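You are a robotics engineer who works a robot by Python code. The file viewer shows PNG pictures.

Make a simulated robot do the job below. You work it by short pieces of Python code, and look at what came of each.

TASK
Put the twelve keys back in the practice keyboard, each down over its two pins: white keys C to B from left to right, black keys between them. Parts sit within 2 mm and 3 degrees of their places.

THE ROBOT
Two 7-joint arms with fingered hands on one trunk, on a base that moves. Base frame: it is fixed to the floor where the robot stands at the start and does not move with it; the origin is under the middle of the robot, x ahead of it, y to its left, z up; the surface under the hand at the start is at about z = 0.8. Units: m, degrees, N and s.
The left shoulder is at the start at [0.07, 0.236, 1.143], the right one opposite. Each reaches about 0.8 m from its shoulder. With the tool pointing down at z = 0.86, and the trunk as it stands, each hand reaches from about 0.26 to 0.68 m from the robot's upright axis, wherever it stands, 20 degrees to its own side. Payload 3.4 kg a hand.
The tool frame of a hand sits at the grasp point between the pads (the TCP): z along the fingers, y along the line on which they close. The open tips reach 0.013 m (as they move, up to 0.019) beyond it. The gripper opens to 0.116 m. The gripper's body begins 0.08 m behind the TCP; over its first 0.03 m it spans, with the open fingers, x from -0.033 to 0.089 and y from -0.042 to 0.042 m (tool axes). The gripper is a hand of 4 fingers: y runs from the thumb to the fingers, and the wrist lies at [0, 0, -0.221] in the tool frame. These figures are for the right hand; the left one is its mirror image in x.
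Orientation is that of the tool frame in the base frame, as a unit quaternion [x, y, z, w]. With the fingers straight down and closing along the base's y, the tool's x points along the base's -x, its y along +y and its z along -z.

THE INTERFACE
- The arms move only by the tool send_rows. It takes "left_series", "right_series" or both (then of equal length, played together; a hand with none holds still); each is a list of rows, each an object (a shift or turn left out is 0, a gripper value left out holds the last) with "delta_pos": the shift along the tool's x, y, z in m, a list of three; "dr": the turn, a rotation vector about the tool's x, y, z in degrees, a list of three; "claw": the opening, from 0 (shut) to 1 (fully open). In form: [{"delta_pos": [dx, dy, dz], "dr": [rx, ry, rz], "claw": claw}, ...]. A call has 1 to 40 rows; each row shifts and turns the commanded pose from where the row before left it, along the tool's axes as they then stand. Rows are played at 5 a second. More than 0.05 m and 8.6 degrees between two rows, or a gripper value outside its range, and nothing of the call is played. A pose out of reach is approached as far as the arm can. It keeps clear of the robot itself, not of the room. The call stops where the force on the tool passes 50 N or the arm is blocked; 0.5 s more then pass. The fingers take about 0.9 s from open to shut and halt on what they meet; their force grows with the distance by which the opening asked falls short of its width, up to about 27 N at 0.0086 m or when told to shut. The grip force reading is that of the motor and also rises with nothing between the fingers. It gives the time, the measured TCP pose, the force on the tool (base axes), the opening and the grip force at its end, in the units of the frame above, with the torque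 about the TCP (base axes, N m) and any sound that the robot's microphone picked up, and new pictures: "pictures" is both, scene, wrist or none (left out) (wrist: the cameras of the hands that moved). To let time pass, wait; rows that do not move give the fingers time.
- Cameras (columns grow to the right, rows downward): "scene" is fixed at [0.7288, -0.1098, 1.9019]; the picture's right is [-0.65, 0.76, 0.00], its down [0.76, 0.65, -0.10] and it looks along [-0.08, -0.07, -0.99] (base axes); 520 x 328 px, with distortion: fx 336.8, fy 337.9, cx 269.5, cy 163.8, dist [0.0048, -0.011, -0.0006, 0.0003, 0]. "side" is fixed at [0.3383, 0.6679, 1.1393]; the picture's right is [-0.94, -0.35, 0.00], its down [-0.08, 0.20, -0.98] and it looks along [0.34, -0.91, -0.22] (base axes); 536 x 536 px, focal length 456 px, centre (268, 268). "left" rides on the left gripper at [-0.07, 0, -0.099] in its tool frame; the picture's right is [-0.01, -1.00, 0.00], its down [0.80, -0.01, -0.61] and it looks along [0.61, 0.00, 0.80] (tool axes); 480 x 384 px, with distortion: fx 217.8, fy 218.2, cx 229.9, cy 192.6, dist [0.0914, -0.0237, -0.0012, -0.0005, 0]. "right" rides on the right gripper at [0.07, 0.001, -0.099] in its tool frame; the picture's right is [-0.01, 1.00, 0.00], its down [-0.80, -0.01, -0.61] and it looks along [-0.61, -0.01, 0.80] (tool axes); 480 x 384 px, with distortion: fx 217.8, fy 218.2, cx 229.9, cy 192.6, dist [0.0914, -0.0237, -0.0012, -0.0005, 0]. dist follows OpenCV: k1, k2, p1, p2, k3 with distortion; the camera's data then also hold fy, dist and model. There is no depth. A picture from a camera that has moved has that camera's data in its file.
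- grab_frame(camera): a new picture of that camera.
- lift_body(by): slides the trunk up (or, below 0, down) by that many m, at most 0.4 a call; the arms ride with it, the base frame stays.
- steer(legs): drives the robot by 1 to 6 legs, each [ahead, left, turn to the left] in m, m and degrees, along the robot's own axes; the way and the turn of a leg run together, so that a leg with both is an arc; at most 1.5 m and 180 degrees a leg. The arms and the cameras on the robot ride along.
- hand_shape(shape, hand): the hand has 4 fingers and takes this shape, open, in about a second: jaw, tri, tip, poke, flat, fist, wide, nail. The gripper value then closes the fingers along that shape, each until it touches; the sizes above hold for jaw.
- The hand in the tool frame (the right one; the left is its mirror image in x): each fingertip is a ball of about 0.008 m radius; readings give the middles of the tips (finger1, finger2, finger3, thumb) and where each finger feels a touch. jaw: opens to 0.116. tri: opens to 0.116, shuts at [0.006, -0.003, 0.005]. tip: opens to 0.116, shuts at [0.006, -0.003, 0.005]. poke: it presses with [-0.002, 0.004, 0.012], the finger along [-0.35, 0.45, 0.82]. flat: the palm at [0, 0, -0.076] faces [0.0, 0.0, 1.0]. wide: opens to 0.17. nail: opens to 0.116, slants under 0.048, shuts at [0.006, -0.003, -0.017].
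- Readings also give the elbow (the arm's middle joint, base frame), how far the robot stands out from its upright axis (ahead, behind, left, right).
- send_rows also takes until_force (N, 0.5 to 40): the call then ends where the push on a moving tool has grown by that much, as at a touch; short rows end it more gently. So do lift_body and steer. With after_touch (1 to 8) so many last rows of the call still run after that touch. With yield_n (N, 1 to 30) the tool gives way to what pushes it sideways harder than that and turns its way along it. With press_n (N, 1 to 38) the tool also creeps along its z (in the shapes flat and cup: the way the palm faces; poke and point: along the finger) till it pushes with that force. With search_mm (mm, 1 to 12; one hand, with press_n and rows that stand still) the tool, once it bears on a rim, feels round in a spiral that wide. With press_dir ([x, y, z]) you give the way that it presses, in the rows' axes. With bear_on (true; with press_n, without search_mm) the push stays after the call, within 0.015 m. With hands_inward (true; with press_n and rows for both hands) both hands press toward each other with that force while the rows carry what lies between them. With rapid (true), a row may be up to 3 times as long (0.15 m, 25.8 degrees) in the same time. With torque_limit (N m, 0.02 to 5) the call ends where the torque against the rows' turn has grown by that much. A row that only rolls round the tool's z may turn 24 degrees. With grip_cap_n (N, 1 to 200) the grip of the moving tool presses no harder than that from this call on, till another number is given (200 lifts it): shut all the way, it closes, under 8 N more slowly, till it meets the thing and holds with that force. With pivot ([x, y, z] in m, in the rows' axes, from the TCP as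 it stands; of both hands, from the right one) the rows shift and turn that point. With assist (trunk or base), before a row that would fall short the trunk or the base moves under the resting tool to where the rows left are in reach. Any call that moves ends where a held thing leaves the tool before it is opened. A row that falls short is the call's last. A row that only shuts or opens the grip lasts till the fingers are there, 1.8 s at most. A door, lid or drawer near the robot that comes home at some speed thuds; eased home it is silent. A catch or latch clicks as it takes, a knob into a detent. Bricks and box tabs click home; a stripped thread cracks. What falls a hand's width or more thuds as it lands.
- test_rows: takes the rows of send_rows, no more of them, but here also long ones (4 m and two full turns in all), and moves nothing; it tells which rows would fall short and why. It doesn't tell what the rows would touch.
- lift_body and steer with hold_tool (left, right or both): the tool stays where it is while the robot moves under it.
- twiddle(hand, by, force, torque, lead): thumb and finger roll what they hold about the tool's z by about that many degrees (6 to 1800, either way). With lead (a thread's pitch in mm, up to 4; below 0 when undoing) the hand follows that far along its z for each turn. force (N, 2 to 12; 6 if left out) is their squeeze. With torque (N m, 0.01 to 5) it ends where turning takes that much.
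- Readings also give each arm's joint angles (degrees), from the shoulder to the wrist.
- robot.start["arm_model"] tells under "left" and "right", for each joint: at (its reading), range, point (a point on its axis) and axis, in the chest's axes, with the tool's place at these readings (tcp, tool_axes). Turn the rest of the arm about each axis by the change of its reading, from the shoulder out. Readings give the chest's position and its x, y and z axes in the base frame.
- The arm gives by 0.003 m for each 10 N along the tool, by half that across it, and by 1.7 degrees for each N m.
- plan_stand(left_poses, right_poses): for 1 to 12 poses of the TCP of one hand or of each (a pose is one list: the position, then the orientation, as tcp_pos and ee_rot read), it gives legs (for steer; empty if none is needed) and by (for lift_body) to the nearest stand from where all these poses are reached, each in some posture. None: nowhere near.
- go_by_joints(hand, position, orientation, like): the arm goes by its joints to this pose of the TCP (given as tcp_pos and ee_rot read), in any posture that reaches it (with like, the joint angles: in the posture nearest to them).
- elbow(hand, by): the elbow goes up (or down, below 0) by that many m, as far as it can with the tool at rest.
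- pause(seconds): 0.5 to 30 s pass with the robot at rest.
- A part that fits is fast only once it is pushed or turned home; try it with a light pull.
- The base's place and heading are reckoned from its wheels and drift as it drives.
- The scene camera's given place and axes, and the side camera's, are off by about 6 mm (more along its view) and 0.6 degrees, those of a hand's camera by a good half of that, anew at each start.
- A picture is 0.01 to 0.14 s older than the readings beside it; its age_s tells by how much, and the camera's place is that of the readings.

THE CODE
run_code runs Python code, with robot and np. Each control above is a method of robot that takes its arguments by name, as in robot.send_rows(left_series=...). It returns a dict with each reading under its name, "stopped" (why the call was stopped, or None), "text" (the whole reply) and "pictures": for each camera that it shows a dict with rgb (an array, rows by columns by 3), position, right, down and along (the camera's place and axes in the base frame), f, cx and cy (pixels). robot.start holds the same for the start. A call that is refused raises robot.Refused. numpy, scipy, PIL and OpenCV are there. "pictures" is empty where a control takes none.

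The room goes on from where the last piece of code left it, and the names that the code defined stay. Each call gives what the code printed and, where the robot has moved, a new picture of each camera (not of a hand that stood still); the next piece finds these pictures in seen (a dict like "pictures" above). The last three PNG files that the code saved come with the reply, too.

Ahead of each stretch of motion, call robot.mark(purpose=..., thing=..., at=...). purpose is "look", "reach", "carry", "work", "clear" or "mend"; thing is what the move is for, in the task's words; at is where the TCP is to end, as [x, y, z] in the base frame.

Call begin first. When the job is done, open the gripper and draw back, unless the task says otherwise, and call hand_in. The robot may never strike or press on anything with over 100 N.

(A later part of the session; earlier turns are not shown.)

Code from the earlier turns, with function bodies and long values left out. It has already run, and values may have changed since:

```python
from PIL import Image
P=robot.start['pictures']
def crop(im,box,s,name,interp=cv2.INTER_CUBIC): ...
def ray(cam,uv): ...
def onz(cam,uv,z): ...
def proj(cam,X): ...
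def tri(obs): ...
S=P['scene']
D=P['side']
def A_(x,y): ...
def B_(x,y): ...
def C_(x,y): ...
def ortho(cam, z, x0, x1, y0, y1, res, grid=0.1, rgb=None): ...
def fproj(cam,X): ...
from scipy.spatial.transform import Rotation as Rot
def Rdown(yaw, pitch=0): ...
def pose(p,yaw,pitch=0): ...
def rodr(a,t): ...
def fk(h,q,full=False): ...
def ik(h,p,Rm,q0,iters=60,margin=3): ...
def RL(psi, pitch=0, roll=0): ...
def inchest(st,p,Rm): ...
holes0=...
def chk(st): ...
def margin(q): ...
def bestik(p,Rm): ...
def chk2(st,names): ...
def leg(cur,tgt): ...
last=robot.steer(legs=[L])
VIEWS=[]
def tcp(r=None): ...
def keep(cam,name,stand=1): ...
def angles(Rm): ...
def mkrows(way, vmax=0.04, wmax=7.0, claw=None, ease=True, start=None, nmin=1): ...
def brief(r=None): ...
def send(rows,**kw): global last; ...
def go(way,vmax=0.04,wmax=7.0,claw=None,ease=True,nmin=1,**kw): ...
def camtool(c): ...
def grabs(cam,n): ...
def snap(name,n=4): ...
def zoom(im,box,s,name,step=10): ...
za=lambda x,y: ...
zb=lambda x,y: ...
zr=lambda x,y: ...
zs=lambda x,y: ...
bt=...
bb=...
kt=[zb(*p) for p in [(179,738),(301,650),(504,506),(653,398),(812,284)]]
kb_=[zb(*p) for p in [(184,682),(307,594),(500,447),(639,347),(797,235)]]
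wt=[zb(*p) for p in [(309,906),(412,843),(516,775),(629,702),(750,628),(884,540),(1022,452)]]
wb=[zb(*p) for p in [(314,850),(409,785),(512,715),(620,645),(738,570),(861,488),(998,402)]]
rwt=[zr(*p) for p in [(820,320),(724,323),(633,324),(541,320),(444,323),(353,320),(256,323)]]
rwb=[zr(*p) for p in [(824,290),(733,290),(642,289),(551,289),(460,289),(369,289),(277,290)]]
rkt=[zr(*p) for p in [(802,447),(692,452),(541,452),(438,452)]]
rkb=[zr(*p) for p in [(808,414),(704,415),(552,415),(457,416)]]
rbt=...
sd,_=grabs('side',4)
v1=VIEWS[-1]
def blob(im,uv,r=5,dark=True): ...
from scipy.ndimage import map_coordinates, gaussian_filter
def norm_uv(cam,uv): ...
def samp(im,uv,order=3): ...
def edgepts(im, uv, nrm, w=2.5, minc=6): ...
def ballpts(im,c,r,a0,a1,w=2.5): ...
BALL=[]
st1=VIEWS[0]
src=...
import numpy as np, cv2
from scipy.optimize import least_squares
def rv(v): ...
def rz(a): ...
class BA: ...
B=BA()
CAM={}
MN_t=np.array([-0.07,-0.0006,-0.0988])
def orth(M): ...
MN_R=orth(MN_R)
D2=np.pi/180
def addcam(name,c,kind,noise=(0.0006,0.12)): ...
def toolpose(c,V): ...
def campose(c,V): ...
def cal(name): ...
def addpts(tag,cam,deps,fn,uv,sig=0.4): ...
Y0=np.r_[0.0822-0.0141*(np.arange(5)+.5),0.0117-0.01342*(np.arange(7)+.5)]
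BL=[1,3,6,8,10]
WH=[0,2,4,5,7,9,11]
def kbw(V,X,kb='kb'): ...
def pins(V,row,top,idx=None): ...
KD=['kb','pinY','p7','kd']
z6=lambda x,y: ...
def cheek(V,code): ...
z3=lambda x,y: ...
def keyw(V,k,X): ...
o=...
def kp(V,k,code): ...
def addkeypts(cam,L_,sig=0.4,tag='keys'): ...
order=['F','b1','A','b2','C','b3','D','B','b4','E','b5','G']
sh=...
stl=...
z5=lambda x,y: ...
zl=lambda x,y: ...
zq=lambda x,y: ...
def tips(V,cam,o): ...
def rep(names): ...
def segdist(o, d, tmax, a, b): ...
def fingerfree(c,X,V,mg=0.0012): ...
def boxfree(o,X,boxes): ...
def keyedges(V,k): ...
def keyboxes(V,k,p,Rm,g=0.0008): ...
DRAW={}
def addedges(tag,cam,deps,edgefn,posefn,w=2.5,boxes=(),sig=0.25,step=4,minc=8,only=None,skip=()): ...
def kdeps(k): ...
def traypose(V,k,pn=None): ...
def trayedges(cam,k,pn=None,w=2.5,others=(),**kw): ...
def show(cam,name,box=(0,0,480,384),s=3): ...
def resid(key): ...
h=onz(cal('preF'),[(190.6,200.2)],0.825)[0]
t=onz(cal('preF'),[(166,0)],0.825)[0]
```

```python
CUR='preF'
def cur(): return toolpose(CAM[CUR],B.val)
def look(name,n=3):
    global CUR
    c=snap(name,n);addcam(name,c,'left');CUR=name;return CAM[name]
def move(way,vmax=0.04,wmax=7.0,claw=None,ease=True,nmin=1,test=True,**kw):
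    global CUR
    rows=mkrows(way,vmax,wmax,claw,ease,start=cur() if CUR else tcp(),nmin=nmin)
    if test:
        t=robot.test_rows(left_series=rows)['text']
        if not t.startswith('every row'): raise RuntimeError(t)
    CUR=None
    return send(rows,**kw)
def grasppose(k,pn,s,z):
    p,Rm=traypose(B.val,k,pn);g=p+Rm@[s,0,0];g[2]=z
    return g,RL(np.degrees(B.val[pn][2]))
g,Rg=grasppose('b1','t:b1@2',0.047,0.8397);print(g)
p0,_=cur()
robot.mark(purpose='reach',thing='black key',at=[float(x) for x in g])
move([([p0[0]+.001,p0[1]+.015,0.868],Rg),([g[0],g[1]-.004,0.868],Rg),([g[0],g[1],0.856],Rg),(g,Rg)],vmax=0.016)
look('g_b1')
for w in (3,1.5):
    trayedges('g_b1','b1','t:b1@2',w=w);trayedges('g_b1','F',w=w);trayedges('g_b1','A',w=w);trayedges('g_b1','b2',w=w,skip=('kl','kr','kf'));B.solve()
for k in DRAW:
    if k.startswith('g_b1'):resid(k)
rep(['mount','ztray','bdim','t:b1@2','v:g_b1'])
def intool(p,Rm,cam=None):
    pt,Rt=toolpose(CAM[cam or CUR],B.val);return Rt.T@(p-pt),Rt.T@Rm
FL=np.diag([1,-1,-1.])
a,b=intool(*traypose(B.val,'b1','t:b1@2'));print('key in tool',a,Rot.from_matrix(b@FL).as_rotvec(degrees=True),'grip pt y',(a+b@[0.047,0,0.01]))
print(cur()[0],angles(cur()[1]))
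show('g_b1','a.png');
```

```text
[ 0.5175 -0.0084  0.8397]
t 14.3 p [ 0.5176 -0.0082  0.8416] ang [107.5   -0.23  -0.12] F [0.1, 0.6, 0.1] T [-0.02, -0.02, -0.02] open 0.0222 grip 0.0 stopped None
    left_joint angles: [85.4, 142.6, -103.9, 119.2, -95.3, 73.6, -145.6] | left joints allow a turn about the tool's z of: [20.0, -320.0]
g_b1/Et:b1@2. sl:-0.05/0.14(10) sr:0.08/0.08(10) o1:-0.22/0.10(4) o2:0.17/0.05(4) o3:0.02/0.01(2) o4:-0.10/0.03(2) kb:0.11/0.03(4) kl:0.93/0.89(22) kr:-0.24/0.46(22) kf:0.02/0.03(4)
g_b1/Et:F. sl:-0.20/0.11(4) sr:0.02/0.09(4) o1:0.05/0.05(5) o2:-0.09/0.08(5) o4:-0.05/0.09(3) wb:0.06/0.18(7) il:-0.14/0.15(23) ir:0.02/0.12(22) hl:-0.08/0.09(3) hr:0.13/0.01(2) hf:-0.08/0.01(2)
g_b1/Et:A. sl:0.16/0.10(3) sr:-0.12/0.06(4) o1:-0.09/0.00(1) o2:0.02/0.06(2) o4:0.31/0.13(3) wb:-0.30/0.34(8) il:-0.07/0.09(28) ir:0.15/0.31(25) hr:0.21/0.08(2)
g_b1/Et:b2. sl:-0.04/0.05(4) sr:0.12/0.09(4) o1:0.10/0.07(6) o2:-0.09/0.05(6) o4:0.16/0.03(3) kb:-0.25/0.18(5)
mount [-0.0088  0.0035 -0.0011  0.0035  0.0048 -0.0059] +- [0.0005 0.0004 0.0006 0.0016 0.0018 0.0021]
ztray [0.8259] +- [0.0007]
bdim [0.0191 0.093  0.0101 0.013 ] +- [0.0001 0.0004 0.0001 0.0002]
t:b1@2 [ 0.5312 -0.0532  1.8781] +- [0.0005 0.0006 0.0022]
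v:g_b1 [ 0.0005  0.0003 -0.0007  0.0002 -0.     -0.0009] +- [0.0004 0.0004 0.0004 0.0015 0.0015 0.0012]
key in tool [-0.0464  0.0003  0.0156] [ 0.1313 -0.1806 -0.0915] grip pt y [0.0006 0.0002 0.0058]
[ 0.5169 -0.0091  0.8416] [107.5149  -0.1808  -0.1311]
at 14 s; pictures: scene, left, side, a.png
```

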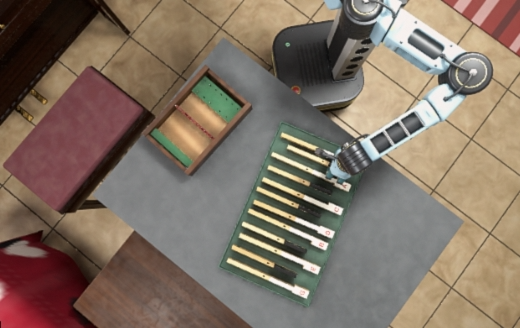

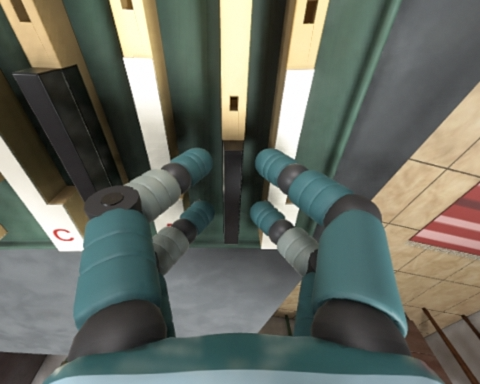

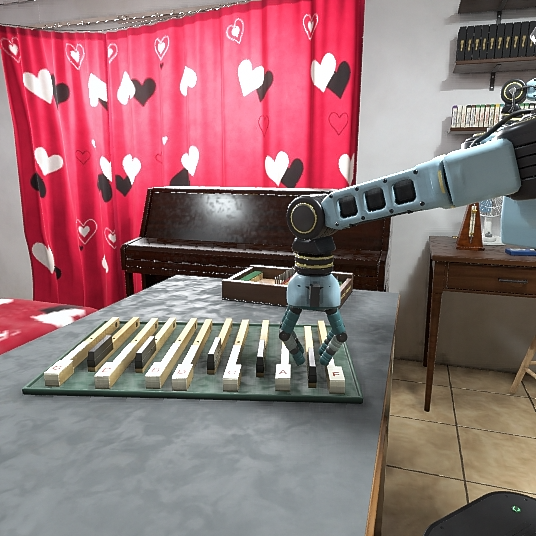

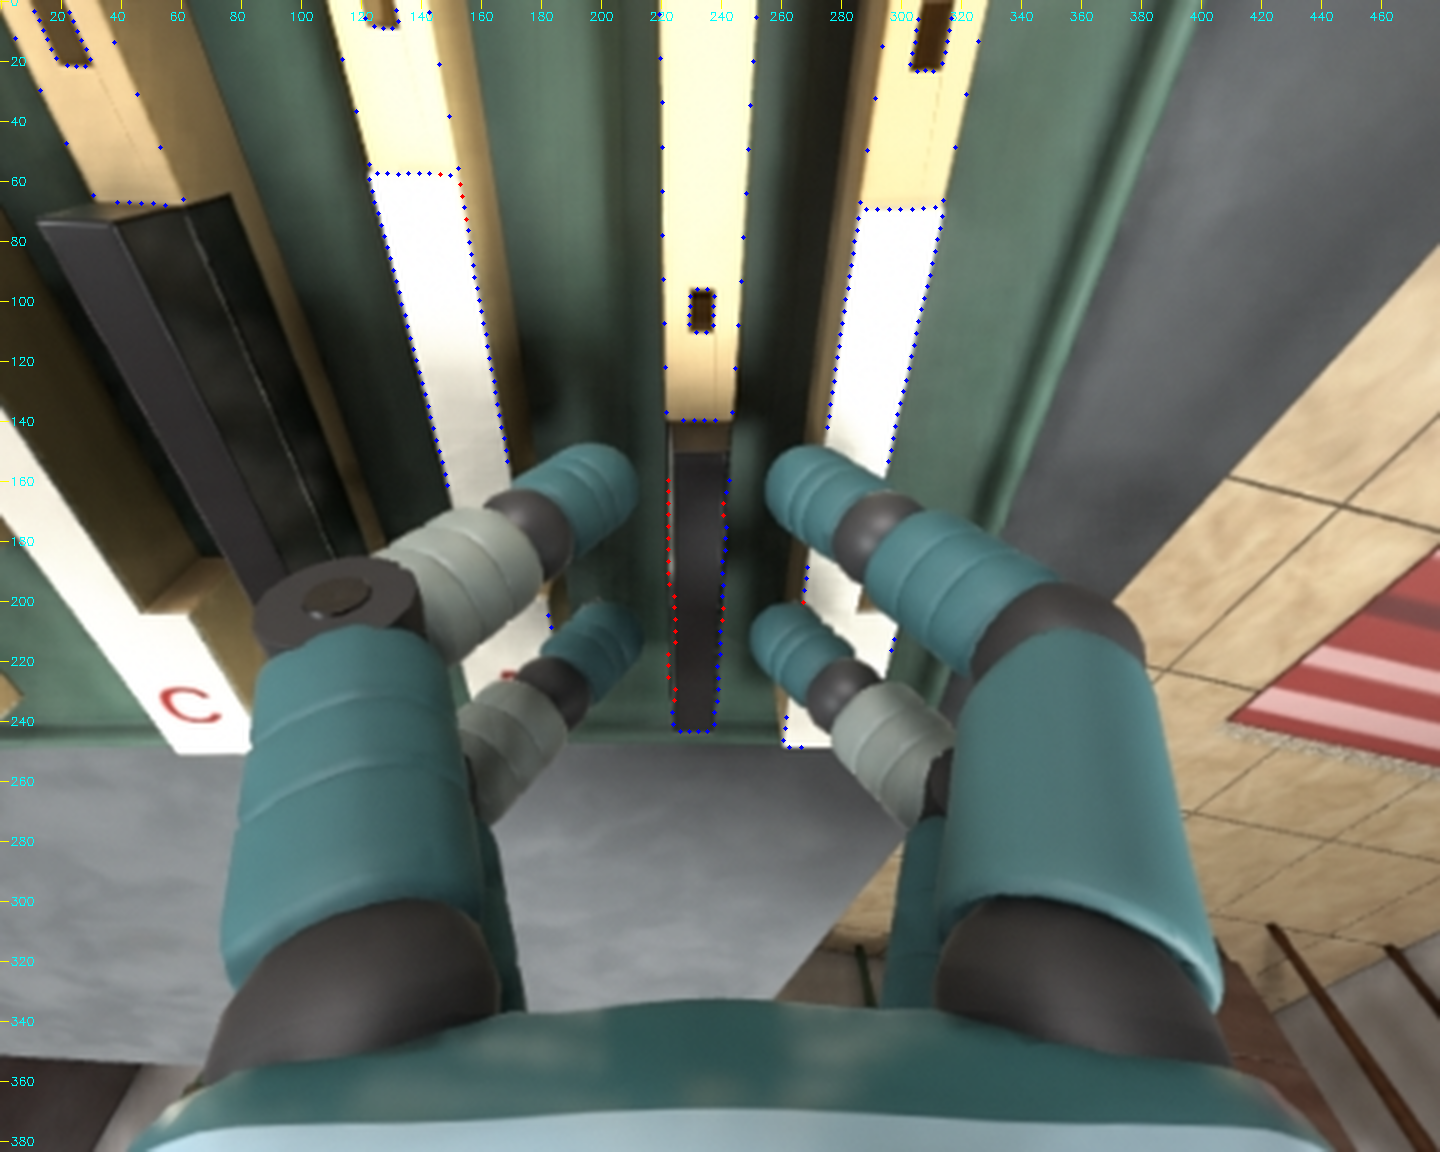

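```python
import inspect
def addedges(tag,cam,deps,edgefn,posefn,w=2.5,boxes=(),sig=0.25,step=4,minc=8,only=None,skip=()):
    c=CAM[cam];V=B.val;cc=cal(cam);E=edgefn(V);p,Rm=posefn(V);names=[];N=[];I=[];W=[];dr=[]
    H_,W_=c['rgb'].shape[:2];vmax=326 if c['kind']!='fixed' else H_-4
    inim=lambda uv:(uv[:,0]>4)&(uv[:,0]<W_-5)&(uv[:,1]>3)&(uv[:,1]<vmax)
    for nm,(a,b) in E.items():
        if (only is not None and nm not in only) or nm in skip: continue
        a=Rm@np.array(a,float)+p;b=Rm@np.array(b,float)+p
        s=np.linspace(0,1,300);X=a+(b-a)*s[:,None];uv=fproj(cc,X)
        vis=((X-cc['position'])@cc['along']>0.03)&inim(uv)
        if vis.sum()<3: continue
        s=s[vis];uv=uv[vis];l=np.r_[0,np.cumsum(np.linalg.norm(np.diff(uv,axis=0),axis=1))]
        if l[-1]<3: continue
        mg=min(2.5,l[-1]*0.35);n=int(np.clip((l[-1]-2*mg)/step+2,2,70));ss=np.interp(np.linspace(mg,l[-1]-mg,n),l,s)
        X=a+(b-a)*ss[:,None];uv=fproj(cc,X);t=fproj(cc,X+(b-a)*1e-3)-uv;t/=np.linalg.norm(t,axis=1)[:,None]+1e-12;nr=np.c_[-t[:,1],t[:,0]]
        ok=inim(uv)
        if c['kind']!='fixed': ok&=fingerfree(c,X,V)
        ok&=boxfree(cc['position'],X,boxes)
        if not ok.any(): continue
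        ww=min(w,2.0) if nm[0]=='o' else w
        q,o2,bb_=edgepts(c['rgb'],uv[ok],nr[ok],ww,minc);q=q[o2]
        if len(q)==0: continue
        N.append(norm_uv(c,q));I+= [len(names)]*len(q);names.append(nm);dr.append(q)
        W+=[1/sig/np.sqrt(max(1,len(q)/10))]*len(q)
    if not names:
        B.fac.pop(cam+'/'+tag,None);return 0
    N=np.vstack(N);I=np.array(I);W=np.array(W)*c['f'];DRAW[cam+'/'+tag]=(np.vstack(dr),names,I,W/c['f'])
    def f(V):
        pc,Rc=campose(c,V);E=edgefn(V);p,Rm=posefn(V);M=Rc.T@Rm;t=Rc.T@(p-pc)
        AB=np.array([E[n] for n in names],float)@M.T+t
        l=np.cross(AB[:,0],AB[:,1]);l/=np.linalg.norm(l[:,:2],axis=1)[:,None]
        return (l[I]*N).sum(1)*W
    B.add(cam+'/'+tag,c['deps']+deps,f);return len(I)
trayedges('g_b1','b1','t:b1@2',w=1.5,skip=('kl','kr'));trayedges('g_b1','F',w=1.5);trayedges('g_b1','A',w=1.5);B.solve()
robot.mark(purpose='reach',thing='black key',at=[0.517,-0.009,0.8396])
CUR=None
send([{'delta_pos':[0,0,0.002]},{'claw':0.0}],grip_cap_n=14)
look('c_b1');print(last['left_fingertips'])
zoom(CAM['c_b1']['rgb'],(150,0,320,260),5,'a.png',10);
```

```text
t 15.8 p [ 0.5166 -0.0074  0.8388] ang [107.5   -0.23  -0.12] F [0.1, 0.0, 0.0] T [0.01, 0.01, 0.02] open 0.0045 grip 14.4 stopped None
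    left_touch: [[-0.0189, 0.0065, 0.0047], [0.0188, 0.0056, 0.0046], [0.0193, -0.0054, 0.0044], [-0.0184, -0.0039, 0.0056]] | left_joint angles: [84.0, 142.2, -104.0, 119.0, -94.7, 72.3, -145.7] | left joints allow a turn about the tool's z of: [20.0, -320.0]
[[-0.019, 0.0114, 0.0057], [0.0191, 0.0113, 0.0041], [0.0195, -0.0104, 0.0039], [-0.0195, -0.0091, 0.0049]]
at 16 s; pictures: scene, left, side, a.png
```

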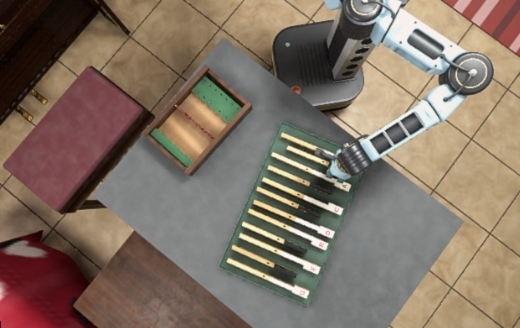

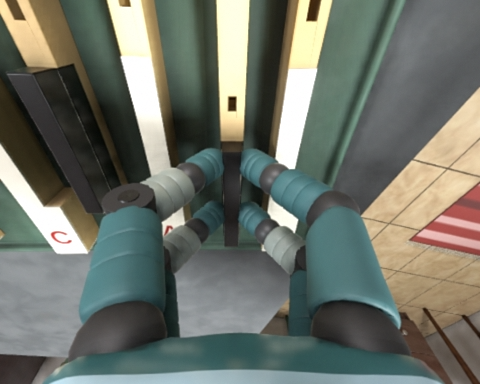

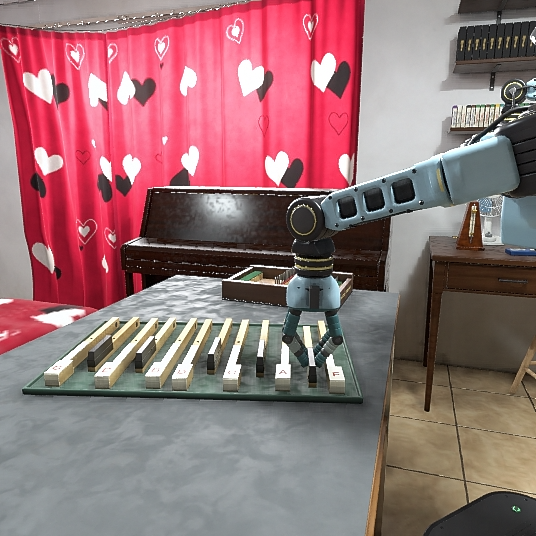

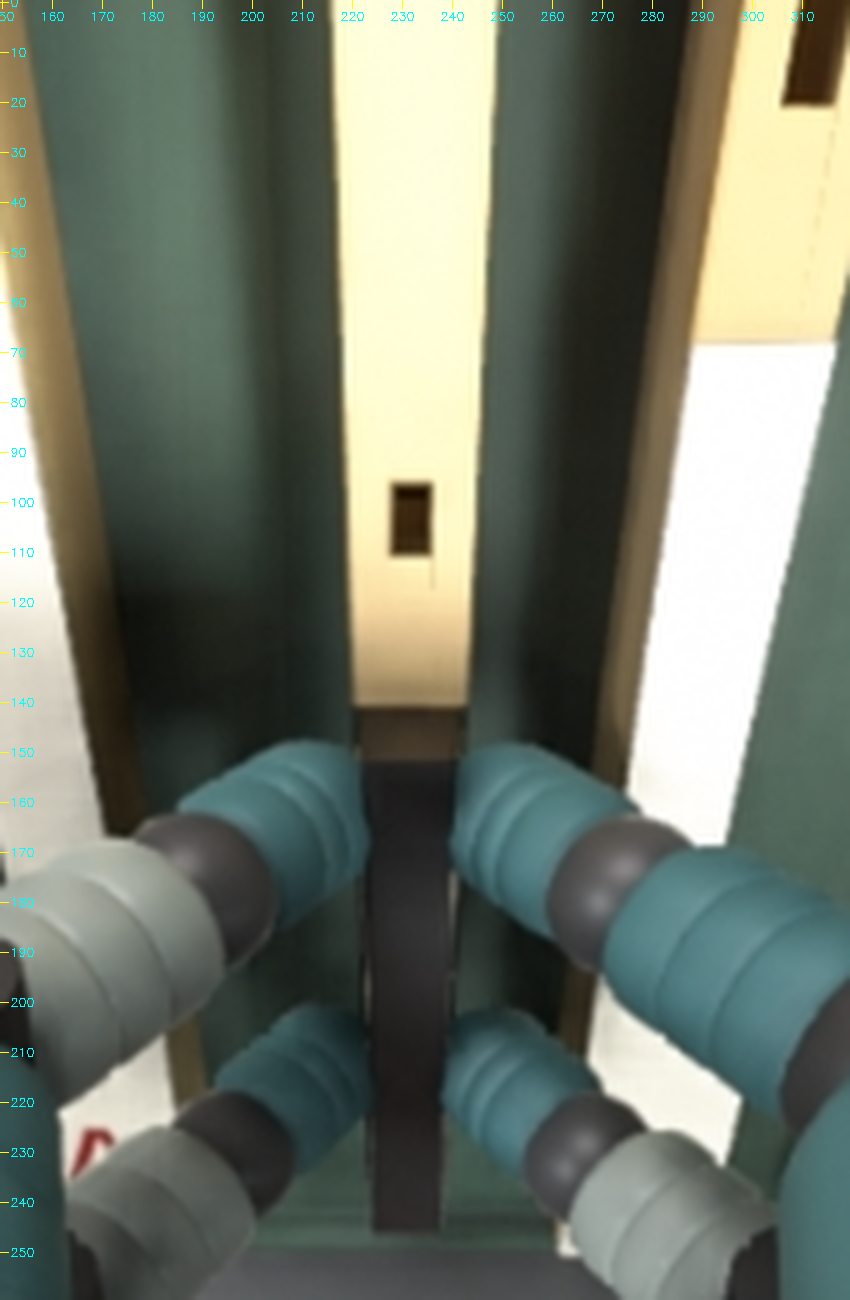

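```python
t=B.val['t:b1@2'];B.par('t:b1@3',t,[.003,.003,.03])
for w in (3,1.5):
    trayedges('c_b1','b1','t:b1@3',w=w,skip=('kl','kr'));trayedges('c_b1','F',w=w);trayedges('c_b1','A',w=w);trayedges('c_b1','b2',w=w,skip=('kl','kr','kf'));B.solve()
resid('c_b1/Et:b1@3.');rep(['t:b1@2','t:b1@3','v:c_b1','mount'])
def handpose(V,hn):
    h=V[hn];return h[:3],rv(h[3:])@FL
def sethand(hn,a,b,sig=(.0015,.0015,.0007,.15*D2,.3*D2,1*D2)):
    B.par(hn,np.r_[a,Rot.from_matrix(b@FL).as_rotvec()],sig);print(hn,a,np.degrees(B.val[hn][3:]))
sethand('h:b1',*intool(*traypose(B.val,'b1','t:b1@3')))
def slotpose(V,i,ztop,tilt=0,kb='kb'):
    # key frame over slot i: hole's bottom on the pin's axis; tilt>0 front down
    Rk=rz(V[kb][3]+np.pi)@rv([0,tilt*D2,0]);H=V['kdim'][6]
    pb=kbw(V,[0,V['pinY'][i],ztop-H],kb)[0]
    return pb+Rk@[0,0,H],Rk
def toolfor(hn,pk,Rk):
    a,b=handpose(B.val,hn);Rt=Rk@b.T;return pk-Rt@a,Rt
pt,Rt=toolfor('h:b1',*slotpose(B.val,1,0.912));print(pt,angles(Rt))
p0,R0_=cur()
robot.mark(purpose='carry',thing='black key C sharp',at=[float(x) for x in toolfor('h:b1',*slotpose(B.val,1,0.860))[0]])
move([(p0+[0,0,0.035],R0_),(p0+[0.012,-0.02,0.08],RL(111)),([0.60,-0.20,0.935],RL(145)),(pt+[-0.004,0.02,0.006],RL(177)),(pt,Rt)],vmax=0.035,wmax=6.5)
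look('h1_b1');zoom(CAM['h1_b1']['rgb'],(0,0,480,384),3,'a.png',20);
```

```text
c_b1/Et:b1@3. sl:-0.07/0.10(34) sr:0.09/0.13(34) o1:-0.09/0.08(4) o2:0.15/0.06(4) o3:0.01/0.01(2) o4:-0.15/0.00(2) kb:0.03/0.04(4) kf:0.05/0.05(4)
t:b1@2 [ 0.5312 -0.0529  1.8774] +- [0.0004 0.0005 0.0021]
t:b1@3 [ 0.5322 -0.0524  1.8892] +- [0.0004 0.0005 0.0026]
v:c_b1 [ 0.     -0.0009 -0.0013 -0.0011 -0.0001  0.0006] +- [0.0003 0.0003 0.0003 0.0014 0.0013 0.0011]
mount [-0.0089  0.0036 -0.0011  0.0041  0.0051 -0.0057] +- [0.0005 0.0003 0.0006 0.0014 0.0017 0.002 ]
h:b1 [-0.0471  0.0012  0.0129] [ 0.0535 -0.1612 -0.7049]
[ 0.6582 -0.3806  0.9251] [178.8912  -0.1616  -0.0525]
t 19.6 p [ 0.6565 -0.3798  0.926 ] ang [178.85  -0.11   0.  ] F [-0.9, -0.9, -0.9] T [-0.01, 0.02, 0.03] open 0.0045 grip 14.0 stopped None
    left_touch: [[-0.0196, 0.0061, 0.005], [0.0177, 0.0062, 0.0051], [0.0192, -0.0052, 0.0053], [-0.0186, -0.0045, 0.0051]] | left_joint angles: [76.2, 69.9, -73.0, 98.3, -94.1, 94.6, -23.7] | left joints allow a turn about the tool's z of: [140.0, -190.0]
at 20 s; pictures: scene, left, side, a.png
```

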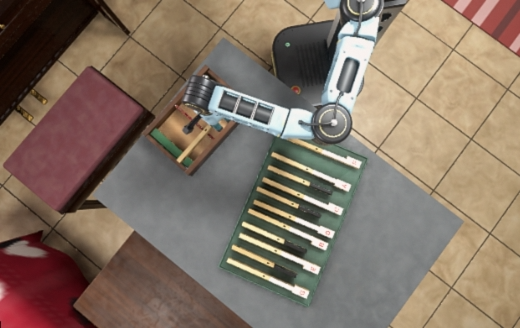

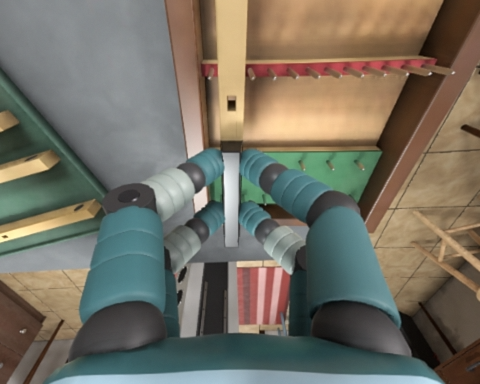

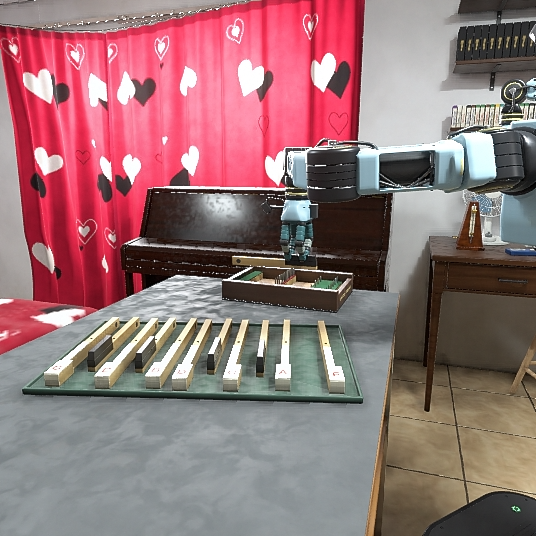

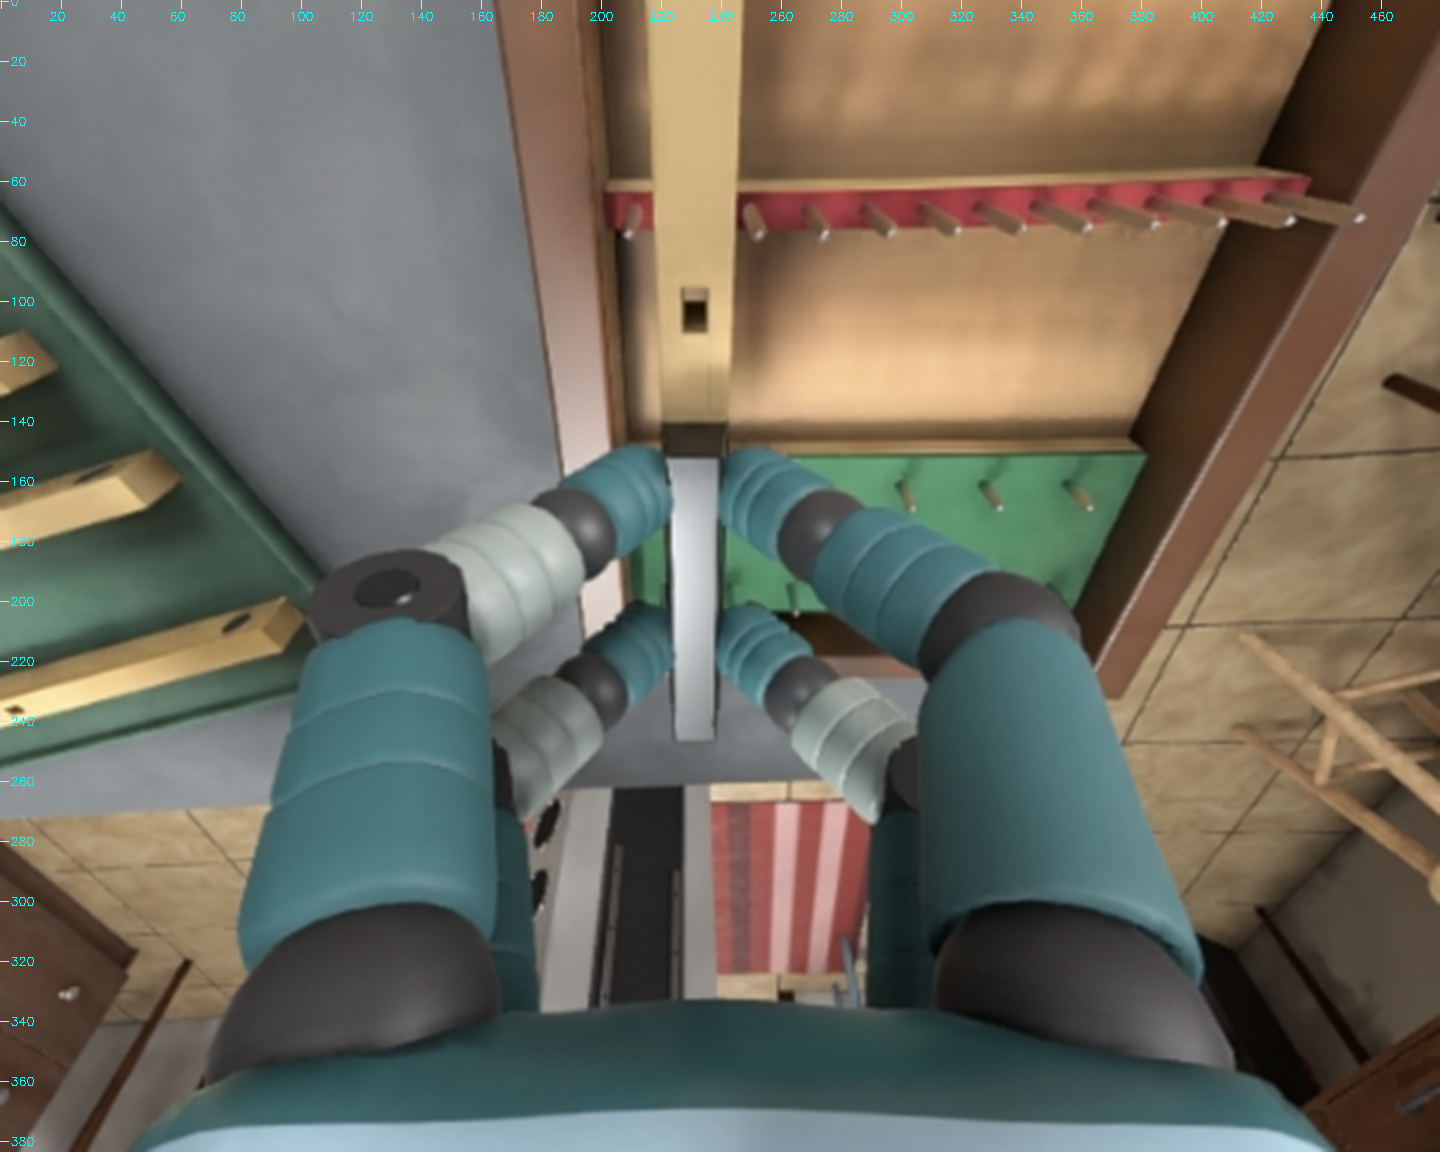

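```python
c=CAM['h1_b1'];cc=cal('h1_b1')
o=zoom(c['rgb'],(190,45,340,120),10,None,10)
for top in(0,1):
    for u in fproj(cc,kbw(B.val,pins(B.val,'b',top))): cv2.circle(o,(int((u[0]-190+.5)*10),int((u[1]-45+.5)*10)),3,(0,0,255),-1)
Image.fromarray(o).save('a.png')
zoom(c['rgb'],(320,45,470,120),10,'b.png',10)
def tokb(X):
    k=B.val['kb'];return (np.atleast_2d(X)-k[:3])@rz(k[3])
k0=cal('kb0');r0=cal('r0');sdc=cal('side')
print('red',tokb(onz(cc,[(260,63.3),(260,75.8),(202,64),(436,58.5)],0.840)))
print('green',tokb(onz(cc,[(300,151),(270,203.3),(381,151.3)],0.8332)))
print('slip',tokb(tri([(k0,zb(365,992)),(r0,zr(856,228)),(cal('stand1'),z6(447,727))])[0]),tokb(onz(k0,[zb(365,992),zb(398,1020)],0.845)))
print('back rail',tokb(tri([(k0,z3(175,303)),(r0,zr(920,828))])[0]),tokb(onz(k0,[z3(175,303),z3(82,237)],0.838)),tokb(onz(r0,[zr(700,832),zr(700,885),zr(700,912),zr(700,935)],0.838)))
print(tokb(onz(sdc,[zs(528,178),zs(450,158)],0.838)))
sd2,_=grabs('side',4);zoom(sd2['rgb'],(215,235,360,320),10,'c.png',10);
```

```text
red [[ 0.0044  0.041   0.84  ]
 [-0.0034  0.0403  0.84  ]
 [ 0.0038  0.0833  0.84  ]
 [ 0.0044 -0.0816  0.84  ]]
green [[-0.0687 -0.0052  0.8332]
 [-0.1353  0.0158  0.8332]
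 [-0.07   -0.0808  0.8332]]
slip [[-0.1494  0.0818  0.8442]] [[-0.149   0.0808  0.845 ]
 [-0.159   0.0812  0.845 ]]
back rail [[0.0956 0.0805 0.8392]] [[0.0957 0.0811 0.838 ]
 [0.1211 0.0827 0.838 ]] [[ 0.0978  0.0066  0.838 ]
 [ 0.1265  0.0026  0.838 ]
 [ 0.1418  0.0005  0.838 ]
 [ 0.1551 -0.0014  0.838 ]]
[[ 0.095  -0.0785  0.838 ]
 [ 0.1255 -0.0938  0.838 ]]
at 20 s; pictures: a.png, b.png, c.png
```

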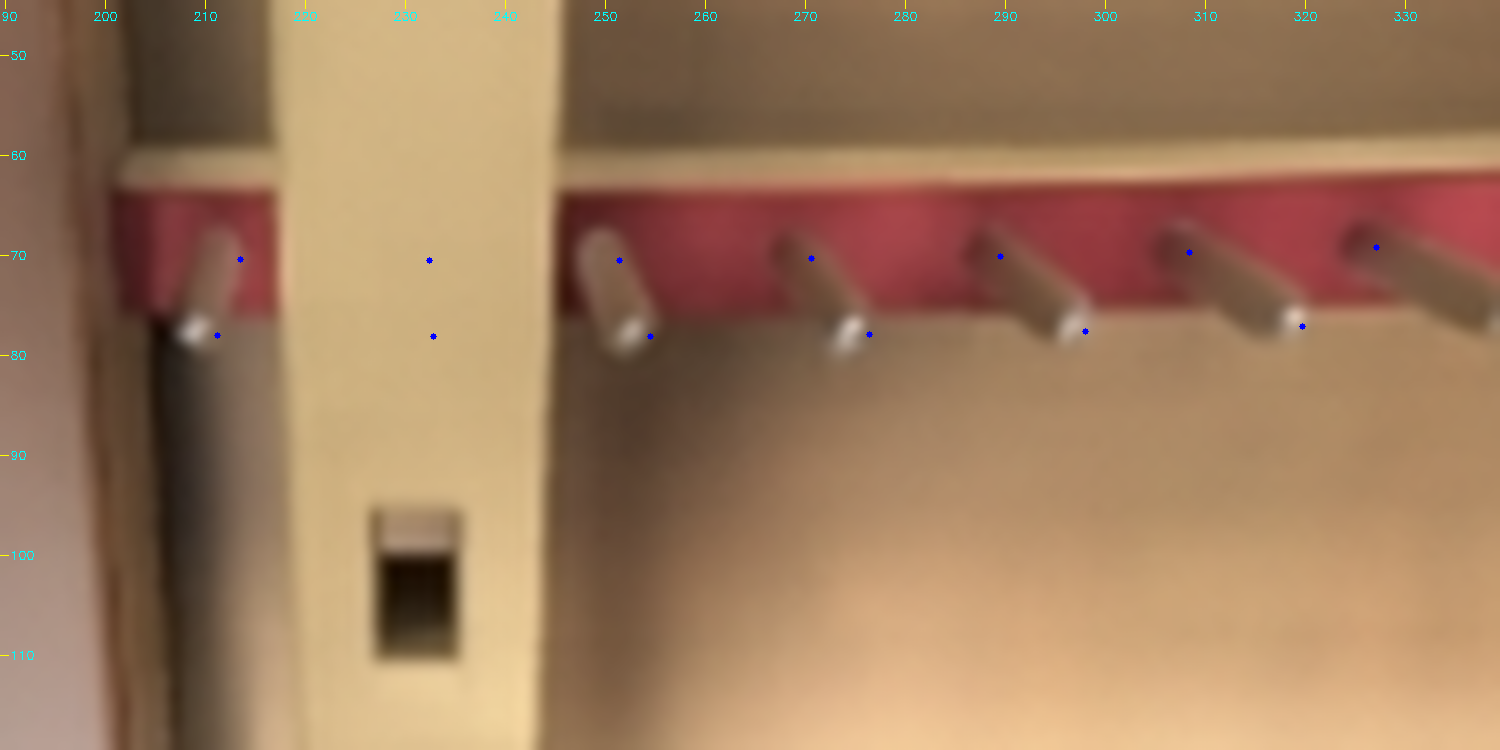

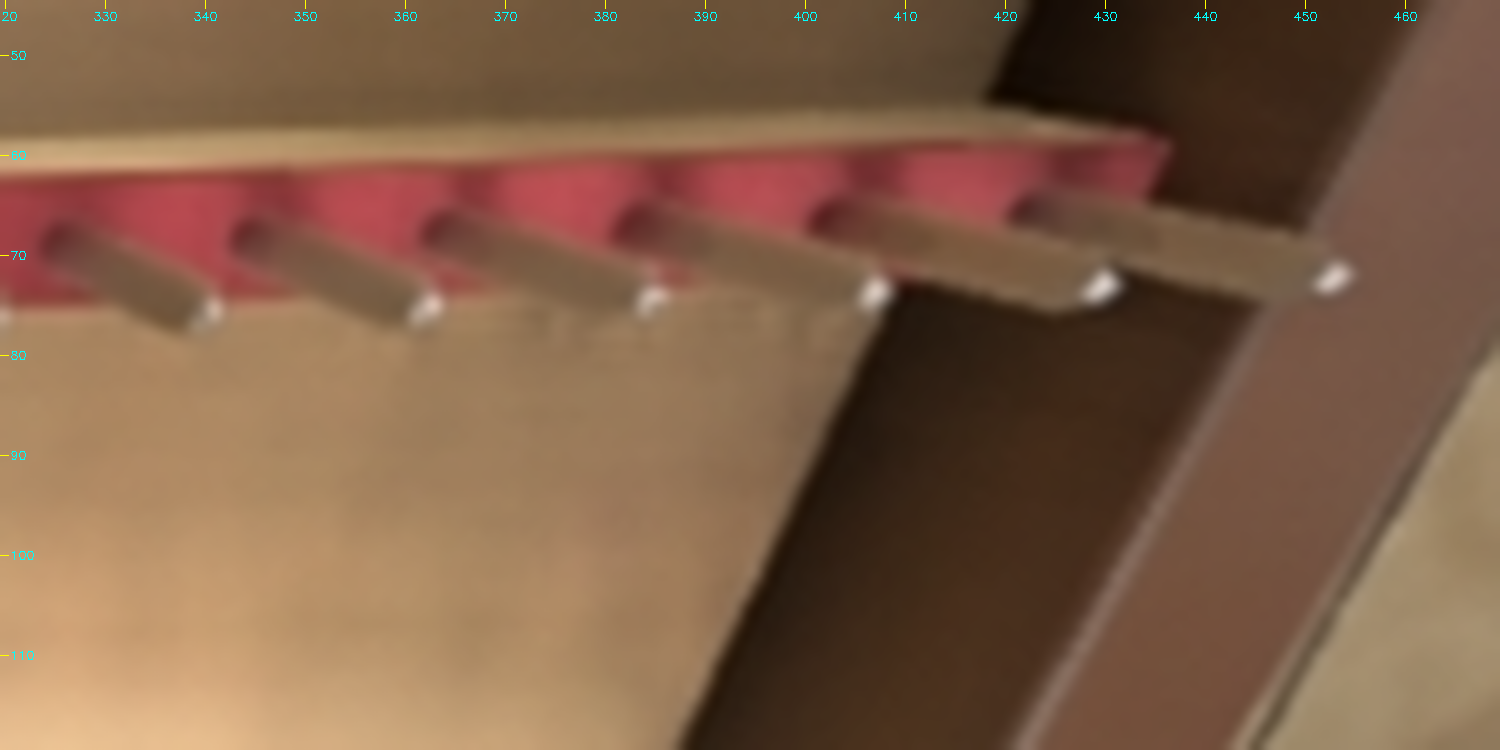

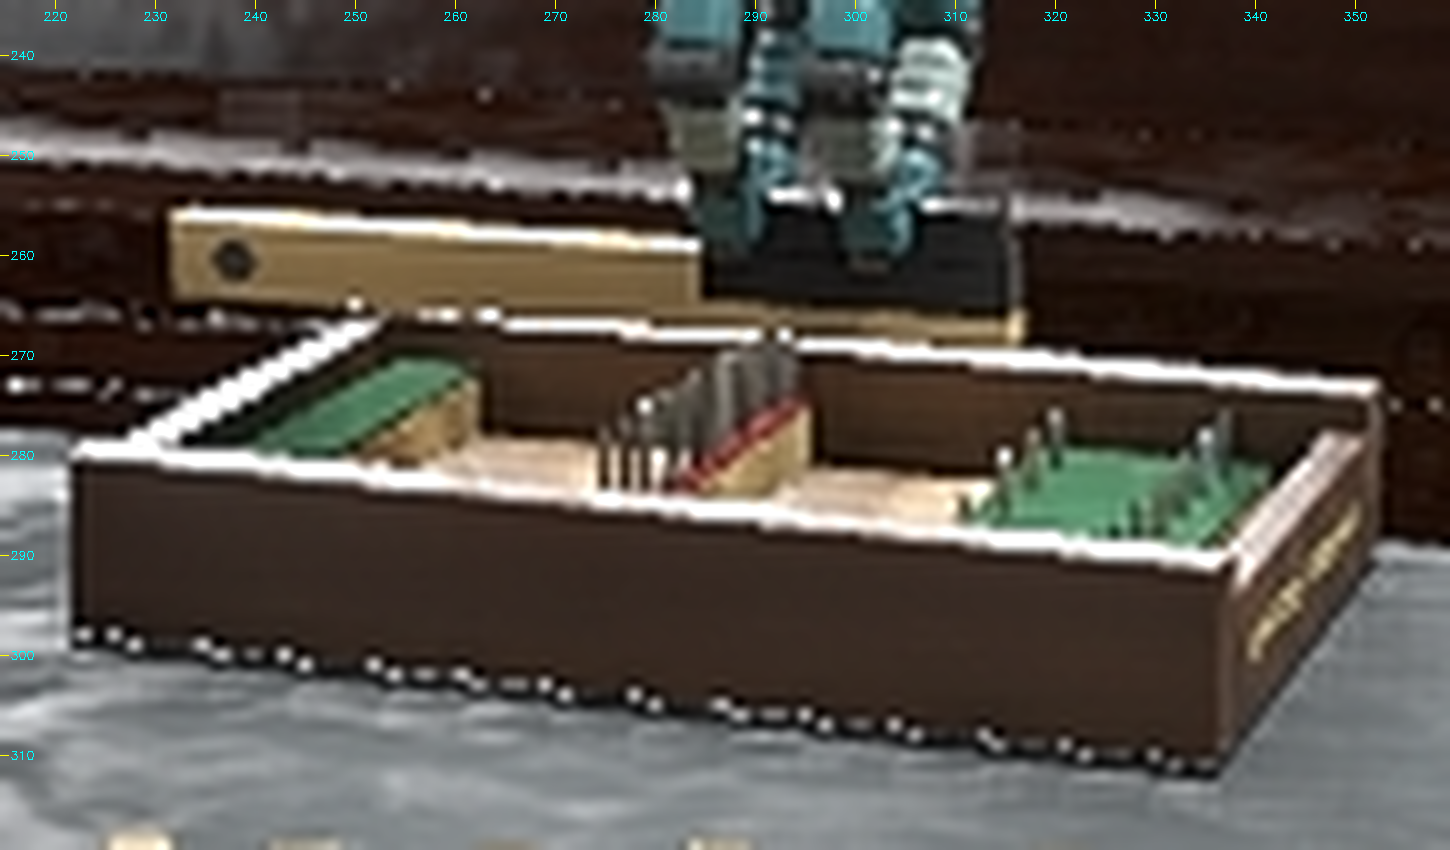

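```python
B.par('ke',[0.004,-0.004,-0.069,-0.135,-0.1495,-0.1595,0.8445,0.096,0.124,0.8395],[.0006,.0006,.003,.003,.003,.003,.003,.003,.004,.003])
B.par('rp',0.0016,0.0004);B.par('hl',[0,0],0.0003)
def kbedges(V):
    c=V['ck'];e=V['ke'];d=V['kd'];E={}
    for s,n in((1,'L'),(-1,'R')):
        E[n+'i']=([c[2],s*c[0],c[4]],[c[3],s*c[0],c[4]]);E[n+'o']=([c[2],s*c[1],c[4]],[c[3],s*c[1],c[4]]);E[n+'f']=([c[2],s*c[0],c[4]],[c[2],s*c[1],c[4]])
    Y=0.080
    for n,x,z in(('r1',e[0],d[3]),('r2',e[1],d[3]),('g1',e[2],d[5]),('g2',e[3],d[5]),('s1',e[4],e[6]),('s2',e[5],e[6]),('b1',e[7],e[9])):
        E[n]=([x,-Y,z],[x,Y,z])
    return E
def kbpose(V,kb): return V[kb][:3].copy(),rz(V[kb][3])
def kbboxes(V,kb,pinsin=True):
    p,Rm=kbpose(V,kb);c=V['ck'];e=V['ke'];d=V['kd'];g=-0.0003
    L=[(p,Rm,[c[2]-g,c[0]-g,0.8],[c[3]+g,c[1]+g,c[4]+g]),(p,Rm,[c[2]-g,-c[1]-g,0.8],[c[3]+g,-c[0]+g,c[4]+g]),(p,Rm,[e[5]-g,-c[0],0.8],[e[4]+g,c[0],e[6]+g])]
    if pinsin:
        for row in 'bkw':
            for X in pins(V,row,1): L.append((p,Rm,[X[0]-.0028,X[1]-.0028,0.83],[X[0]+.0028,X[1]+.0028,X[2]+.001]))
    return L
def tipblob(im,uv,r=3):
    g=im.min(2).astype(float);x0,y0=int(round(uv[0])),int(round(uv[1]))
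    w=g[y0-r:y0+r+1,x0-r:x0+r+1];Y,X=np.mgrid[-r:r+1,-r:r+1]
    k=np.unravel_index((w*np.exp(-((X+x0-uv[0])**2+(Y+y0-uv[1])**2)/(2*(2*r)**2))).argmax(),w.shape)
    if max(abs(k[0]-r),abs(k[1]-r))==r: return None
    x0+=k[1]-r;y0+=k[0]-r;w=g[y0-3:y0+4,x0-3:x0+4]
    if w.shape!=(7,7):return None
    ring=np.r_[w[0],w[-1],w[1:-1,0],w[1:-1,-1]];pk=w[3,3]
    if pk-np.percentile(ring,90)<14: return None
    d=np.clip(w-max(np.percentile(ring,90),pk-0.6*(pk-np.median(ring))),0,None);Y,X=np.mgrid[-3:4,-3:4]
    return np.array([x0+(d*X).sum()/d.sum(),y0+(d*Y).sum()/d.sum()])
PLACED={}   # slot -> key name
KB='kb'
def seatboxes(kb):
    return [b for i,k in PLACED.items() for b in keyboxes(B.val,k,*slotpose(B.val,i,B.val['kd'][3]+B.val['kdim'][6],0,kb),g=0.0012)]
def heldworld(V,hn,cam):
    pt,Rt=toolpose(CAM[cam],V);a,b=handpose(V,hn);return pt+Rt@a,Rt@b
def kbobs(cam,kb=None,held=None,w=2.5,tips_=True):
    kb=kb or KB;V=B.val;c=CAM[cam];cc=cal(cam)
    occ=seatboxes(kb)+([] if held is None else keyboxes(V,held[0],*heldworld(V,held[1],cam),g=0.0012))
    addedges('K.',cam,[kb,'ck','ke','kd'],kbedges,lambda V:kbpose(V,kb),w,occ+kbboxes(V,kb),sig=0.3,step=5)
    # pin outlines over the felt
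    pl=(cc['position']-V[kb][:3])@rz(V[kb][3]);spec={}
    for row,z0,z1 in(('b',.002,.014),('k',.002,.010),('w',.002,.010)):
        for j,X in enumerate(pins(V,row,0)):
            d=X[:2]-pl[:2];n=np.array([-d[1],d[0],0])/np.linalg.norm(d)
            for s in(-1,1): spec['p%s%d%+d'%(row,j,s)]=(row,j,s*n,z0,z1)
    def pe(V):
        Pn={r:pins(V,r,0) for r in 'bkw'};r=V['rp'][0]
        return {k:(Pn[row][j]+n*r+[0,0,z0],Pn[row][j]+n*r+[0,0,z1]) for k,(row,j,n,z0,z1) in spec.items()}
    addedges('P.',cam,[kb,'pinY','p7','kd','rp'],pe,lambda V:kbpose(V,kb),min(w,1.5),occ+kbboxes(V,kb,False),sig=0.5,step=3,minc=8)
    if tips_:
        sel=[];uvs=[]
        for row in 'bkw':
            X=kbw(V,pins(V,row,1),kb);uv=fproj(cc,X)
            ok=(uv[:,0]>8)&(uv[:,0]<471)&(uv[:,1]>8)&(uv[:,1]<320)&fingerfree(c,X,V,0.002)&boxfree(cc['position'],X,occ+kbboxes(V,kb,False))
            for j in np.where(ok)[0]:
                if row=='b' and j in PLACED: continue
                q=tipblob(c['rgb'],uv[j],3 if w>2 else 2)
                if q is not None: sel.append((row,j));uvs.append(q)
        B.fac.pop(cam+'/T',None)
        if sel:
            def tf(V):
                Pn={r:pins(V,r,1) for r in 'bkw'}
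                return kbw(V,np.array([Pn[r][j] for r,j in sel])+np.r_[V['hl'],0],kb)
            addpts('T',cam,[kb,'pinY','p7','kd','hl'],tf,uvs,0.45)
def heldedges(cam,k,hn,w=2.5):
    return addedges('H.',cam,kdeps(k)+[hn],lambda V:keyedges(V,k),lambda V:heldworld(V,hn,cam),w,skip=('kl','kr'))
B.pri['v:h1_b1'][1][:3]=0.0008
for w in (3.5,2,1.5):
    kbobs('h1_b1',held=('b1','h:b1'),w=w);heldedges('h1_b1','b1','h:b1',w=w)
    if w<3:
        kbobs('kb0',w=w);kbobs('stand1',w=w)
        for k in [k for k in B.fac if k.startswith(('kb0/pin','stand1/pin'))]: del B.fac[k]
    B.solve()
for k in('h1_b1/K.','h1_b1/H.','kb0/K.','stand1/K.'): resid(k)
for k in('h1_b1/T','kb0/T','h1_b1/P.'): print(k,np.round(B.fac[k][1](B.val)*0.45,1))
rep(['mount','kb','kd','ck','ke','p7','pinY','rp','hl','h:b1','v:h1_b1','v:kb0','kdim'])
def offs(k,hn,i,cam=None,kb=None):
    kb=kb or KB;V=B.val;p,Rm=heldworld(V,hn,cam or CUR);H=V['kdim'][6];Z=rz(V[kb][3])
    loc=lambda X:(p+Rm@np.array(X)-V[kb][:3])@Z
    a=loc([0,0,-H])
    if k[0]=='b': f=loc([V['kd'][1],0,-H]);pf=[-V['kd'][1],V['pinY'][i]]
    else: f=loc([V['kd'][0],V['ho:'+k][0],-H]);pf=[-V['kd'][0],(3-WH.index(i))*V['p7'][0]]
    e=Rot.from_matrix((Z@rz(np.pi)).T@Rm).as_rotvec(degrees=True)
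    print('balance hole-pin mm',np.round((a[:2]-[0,V['pinY'][i]])*1e3,2),'bottom over rail %.1f'%((a[2]-V['kd'][3])*1e3),'| front',np.round((f[:2]-pf)*1e3,2),'over front tip %.1f'%((f[2]-V['kd'][4])*1e3),'| roll,tilt,yaw',np.round(e,2))
    return a[:2]-[0,V['pinY'][i]],f[:2]-pf,a[2]-V['kd'][3]
offs('b1','h:b1',1)
show('h1_b1','a.png',(150,0,480,260),4);show('kb0','b.png',(0,0,360,260),4);
```

```text
h1_b1/K. Li:-0.56/0.52(32) Lo:0.47/0.70(32) Ri:0.03/0.10(36) Ro:-0.05/0.58(30) r1:-0.10/0.23(37) r2:0.02/0.24(2) g1:0.04/0.35(22) g2:0.06/0.02(2) s1:0.04/0.02(2) s2:-0.17/0.00(1)
h1_b1/H. sl:-0.22/0.39(34) sr:0.19/0.16(34) o1:-0.03/0.25(4) o2:-0.02/0.23(4) o3:-0.63/0.16(2) o4:0.07/0.02(2) kb:0.02/0.05(4) kf:0.07/0.03(4)
kb0/K. Li:0.02/0.35(47) Lo:-0.21/0.23(43) Lf:-0.12/0.02(2) Ri:0.34/0.77(44) Ro:0.10/0.76(37) Rf:-0.17/0.12(2) r1:0.08/0.35(28) r2:-0.02/0.04(4) g1:-0.09/0.57(26) g2:0.06/0.07(16) s1:-0.25/0.09(23) s2:0.29/0.17(23) b1:-0.00/0.24(24)
stand1/K. Li:0.50/0.16(19) Lo:-0.28/0.11(17) Lf:-0.47/0.04(2) Ri:0.25/0.49(16) Ro:-0.16/0.15(13) Rf:-0.01/0.18(3) g1:0.09/0.85(14) g2:-1.37/0.84(16) s1:0.18/0.09(18) s2:-0.21/0.36(17)
h1_b1/T [ 0.1  0.2 -0.   0.2 -0.5  0.2 -0.6  0.5 -0.2  0.2 -0.1  0.1 -0.1 -0.  -0.   0.   0.3 -0.1  0.3 -0.3 -0.3  0.4]
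kb0/T [-0.   0.2 -0.6  1.3  0.2  0.1  0.  -0.   0.1 -0.3 -0.1 -0.2  0.2 -0.2  0.4 -0.   0.3 -0.1 -0.2 -0.1 -0.3  0.1  0.2 -0.  -0.3 -0.1  0.2 -0.4  0.1
 -0.5 -0.4 -0.1 -0.1 -0.3 -0.4  1.   0.5  0.2 -0.  -0.2 -0.5  0.5  0.8 -0.6  0.1  0.3]
h1_b1/P. [-0.1 -0.3  0.  -0.   0.5  0.4 -0.4 -0.4 -0.1  0.7  0.5  0.3  0.4  0.1  0.3 -0.9 -0.1  0.1 -1.   1.7  0.2 -0.2  0.5  0.   0.1  0.2 -0.7 -0.7  1.5
  0.1  0.1  0.1 -1.  -0.8 -1.   0.1  0.3  0.3 -0.1 -1.2 -1.2  0.5 -0.9 -1.   0.3  0.1  0.1  0.   0.   0.1  0.1  1.4 -0.7  0.1  0.2  0.3  0.9  0.5]
mount [-0.0087  0.0034 -0.0014  0.0032  0.0039 -0.0064] +- [0.0004 0.0003 0.0005 0.0012 0.0013 0.0018]
kb [ 0.7044 -0.4412 -0.     -0.0065] +- [0.0005 0.0005 0.     0.0018]
kd [0.1226 0.0797 0.867  0.8356 0.8482 0.8331] +- [0.0003 0.0002 0.0007 0.0028 0.0007 0.0007]
ck [ 0.0839  0.0997 -0.1598  0.1363  0.8533  0.804 ] +- [0.0002 0.0002 0.0003 0.0013 0.0007 0.0012]
ke [ 0.0041 -0.0041 -0.0678 -0.1345 -0.1485 -0.1597  0.8436  0.0961  0.124   0.8395] +- [0.0004 0.0005 0.0002 0.0003 0.0003 0.0003 0.0007 0.0008 0.004  0.0029]
p7 [0.0235] +- [0.0001]
pinY [ 0.0749  0.0609  0.0469  0.0329  0.019   0.0051 -0.0085 -0.0219 -0.0351 -0.0487 -0.062  -0.0756] +- [0.0002 0.0003 0.0002 0.0002 0.0002 0.0003 0.0002 0.0002 0.0002 0.0002 0.0002 0.0003]
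rp [0.0016] +- [0.]
hl [ 0.0005 -0.0001] +- [0.0001 0.0001]
h:b1 [-0.0469  0.0013  0.0136  0.0009  0.0112 -0.019 ] +- [0.0004 0.0003 0.0005 0.0026 0.0032 0.0025]
v:h1_b1 [-0.0003 -0.0012 -0.001   0.0007  0.0004 -0.0016] +- [0.0005 0.0005 0.0004 0.0017 0.0015 0.0014]
v:kb0 [ 0.0001  0.0005  0.0006 -0.0013 -0.0003  0.002 ] +- [0.0005 0.0005 0.0004 0.0015 0.0014 0.0014]
kdim [0.1229 0.0191 0.0978 0.1472 0.0125 0.0228 0.0195 0.0013] +- [0.0003 0.0001 0.0004 0.0004 0.     0.0001 0.0004 0.0001]
balance hole-pin mm [-2.34  0.03] bottom over rail 57.1 | front [-2.33 -0.47] over front tip 45.5 | roll,tilt,yaw [-0.1  -0.76  0.36]
at 20 s; pictures: a.png, b.png
```

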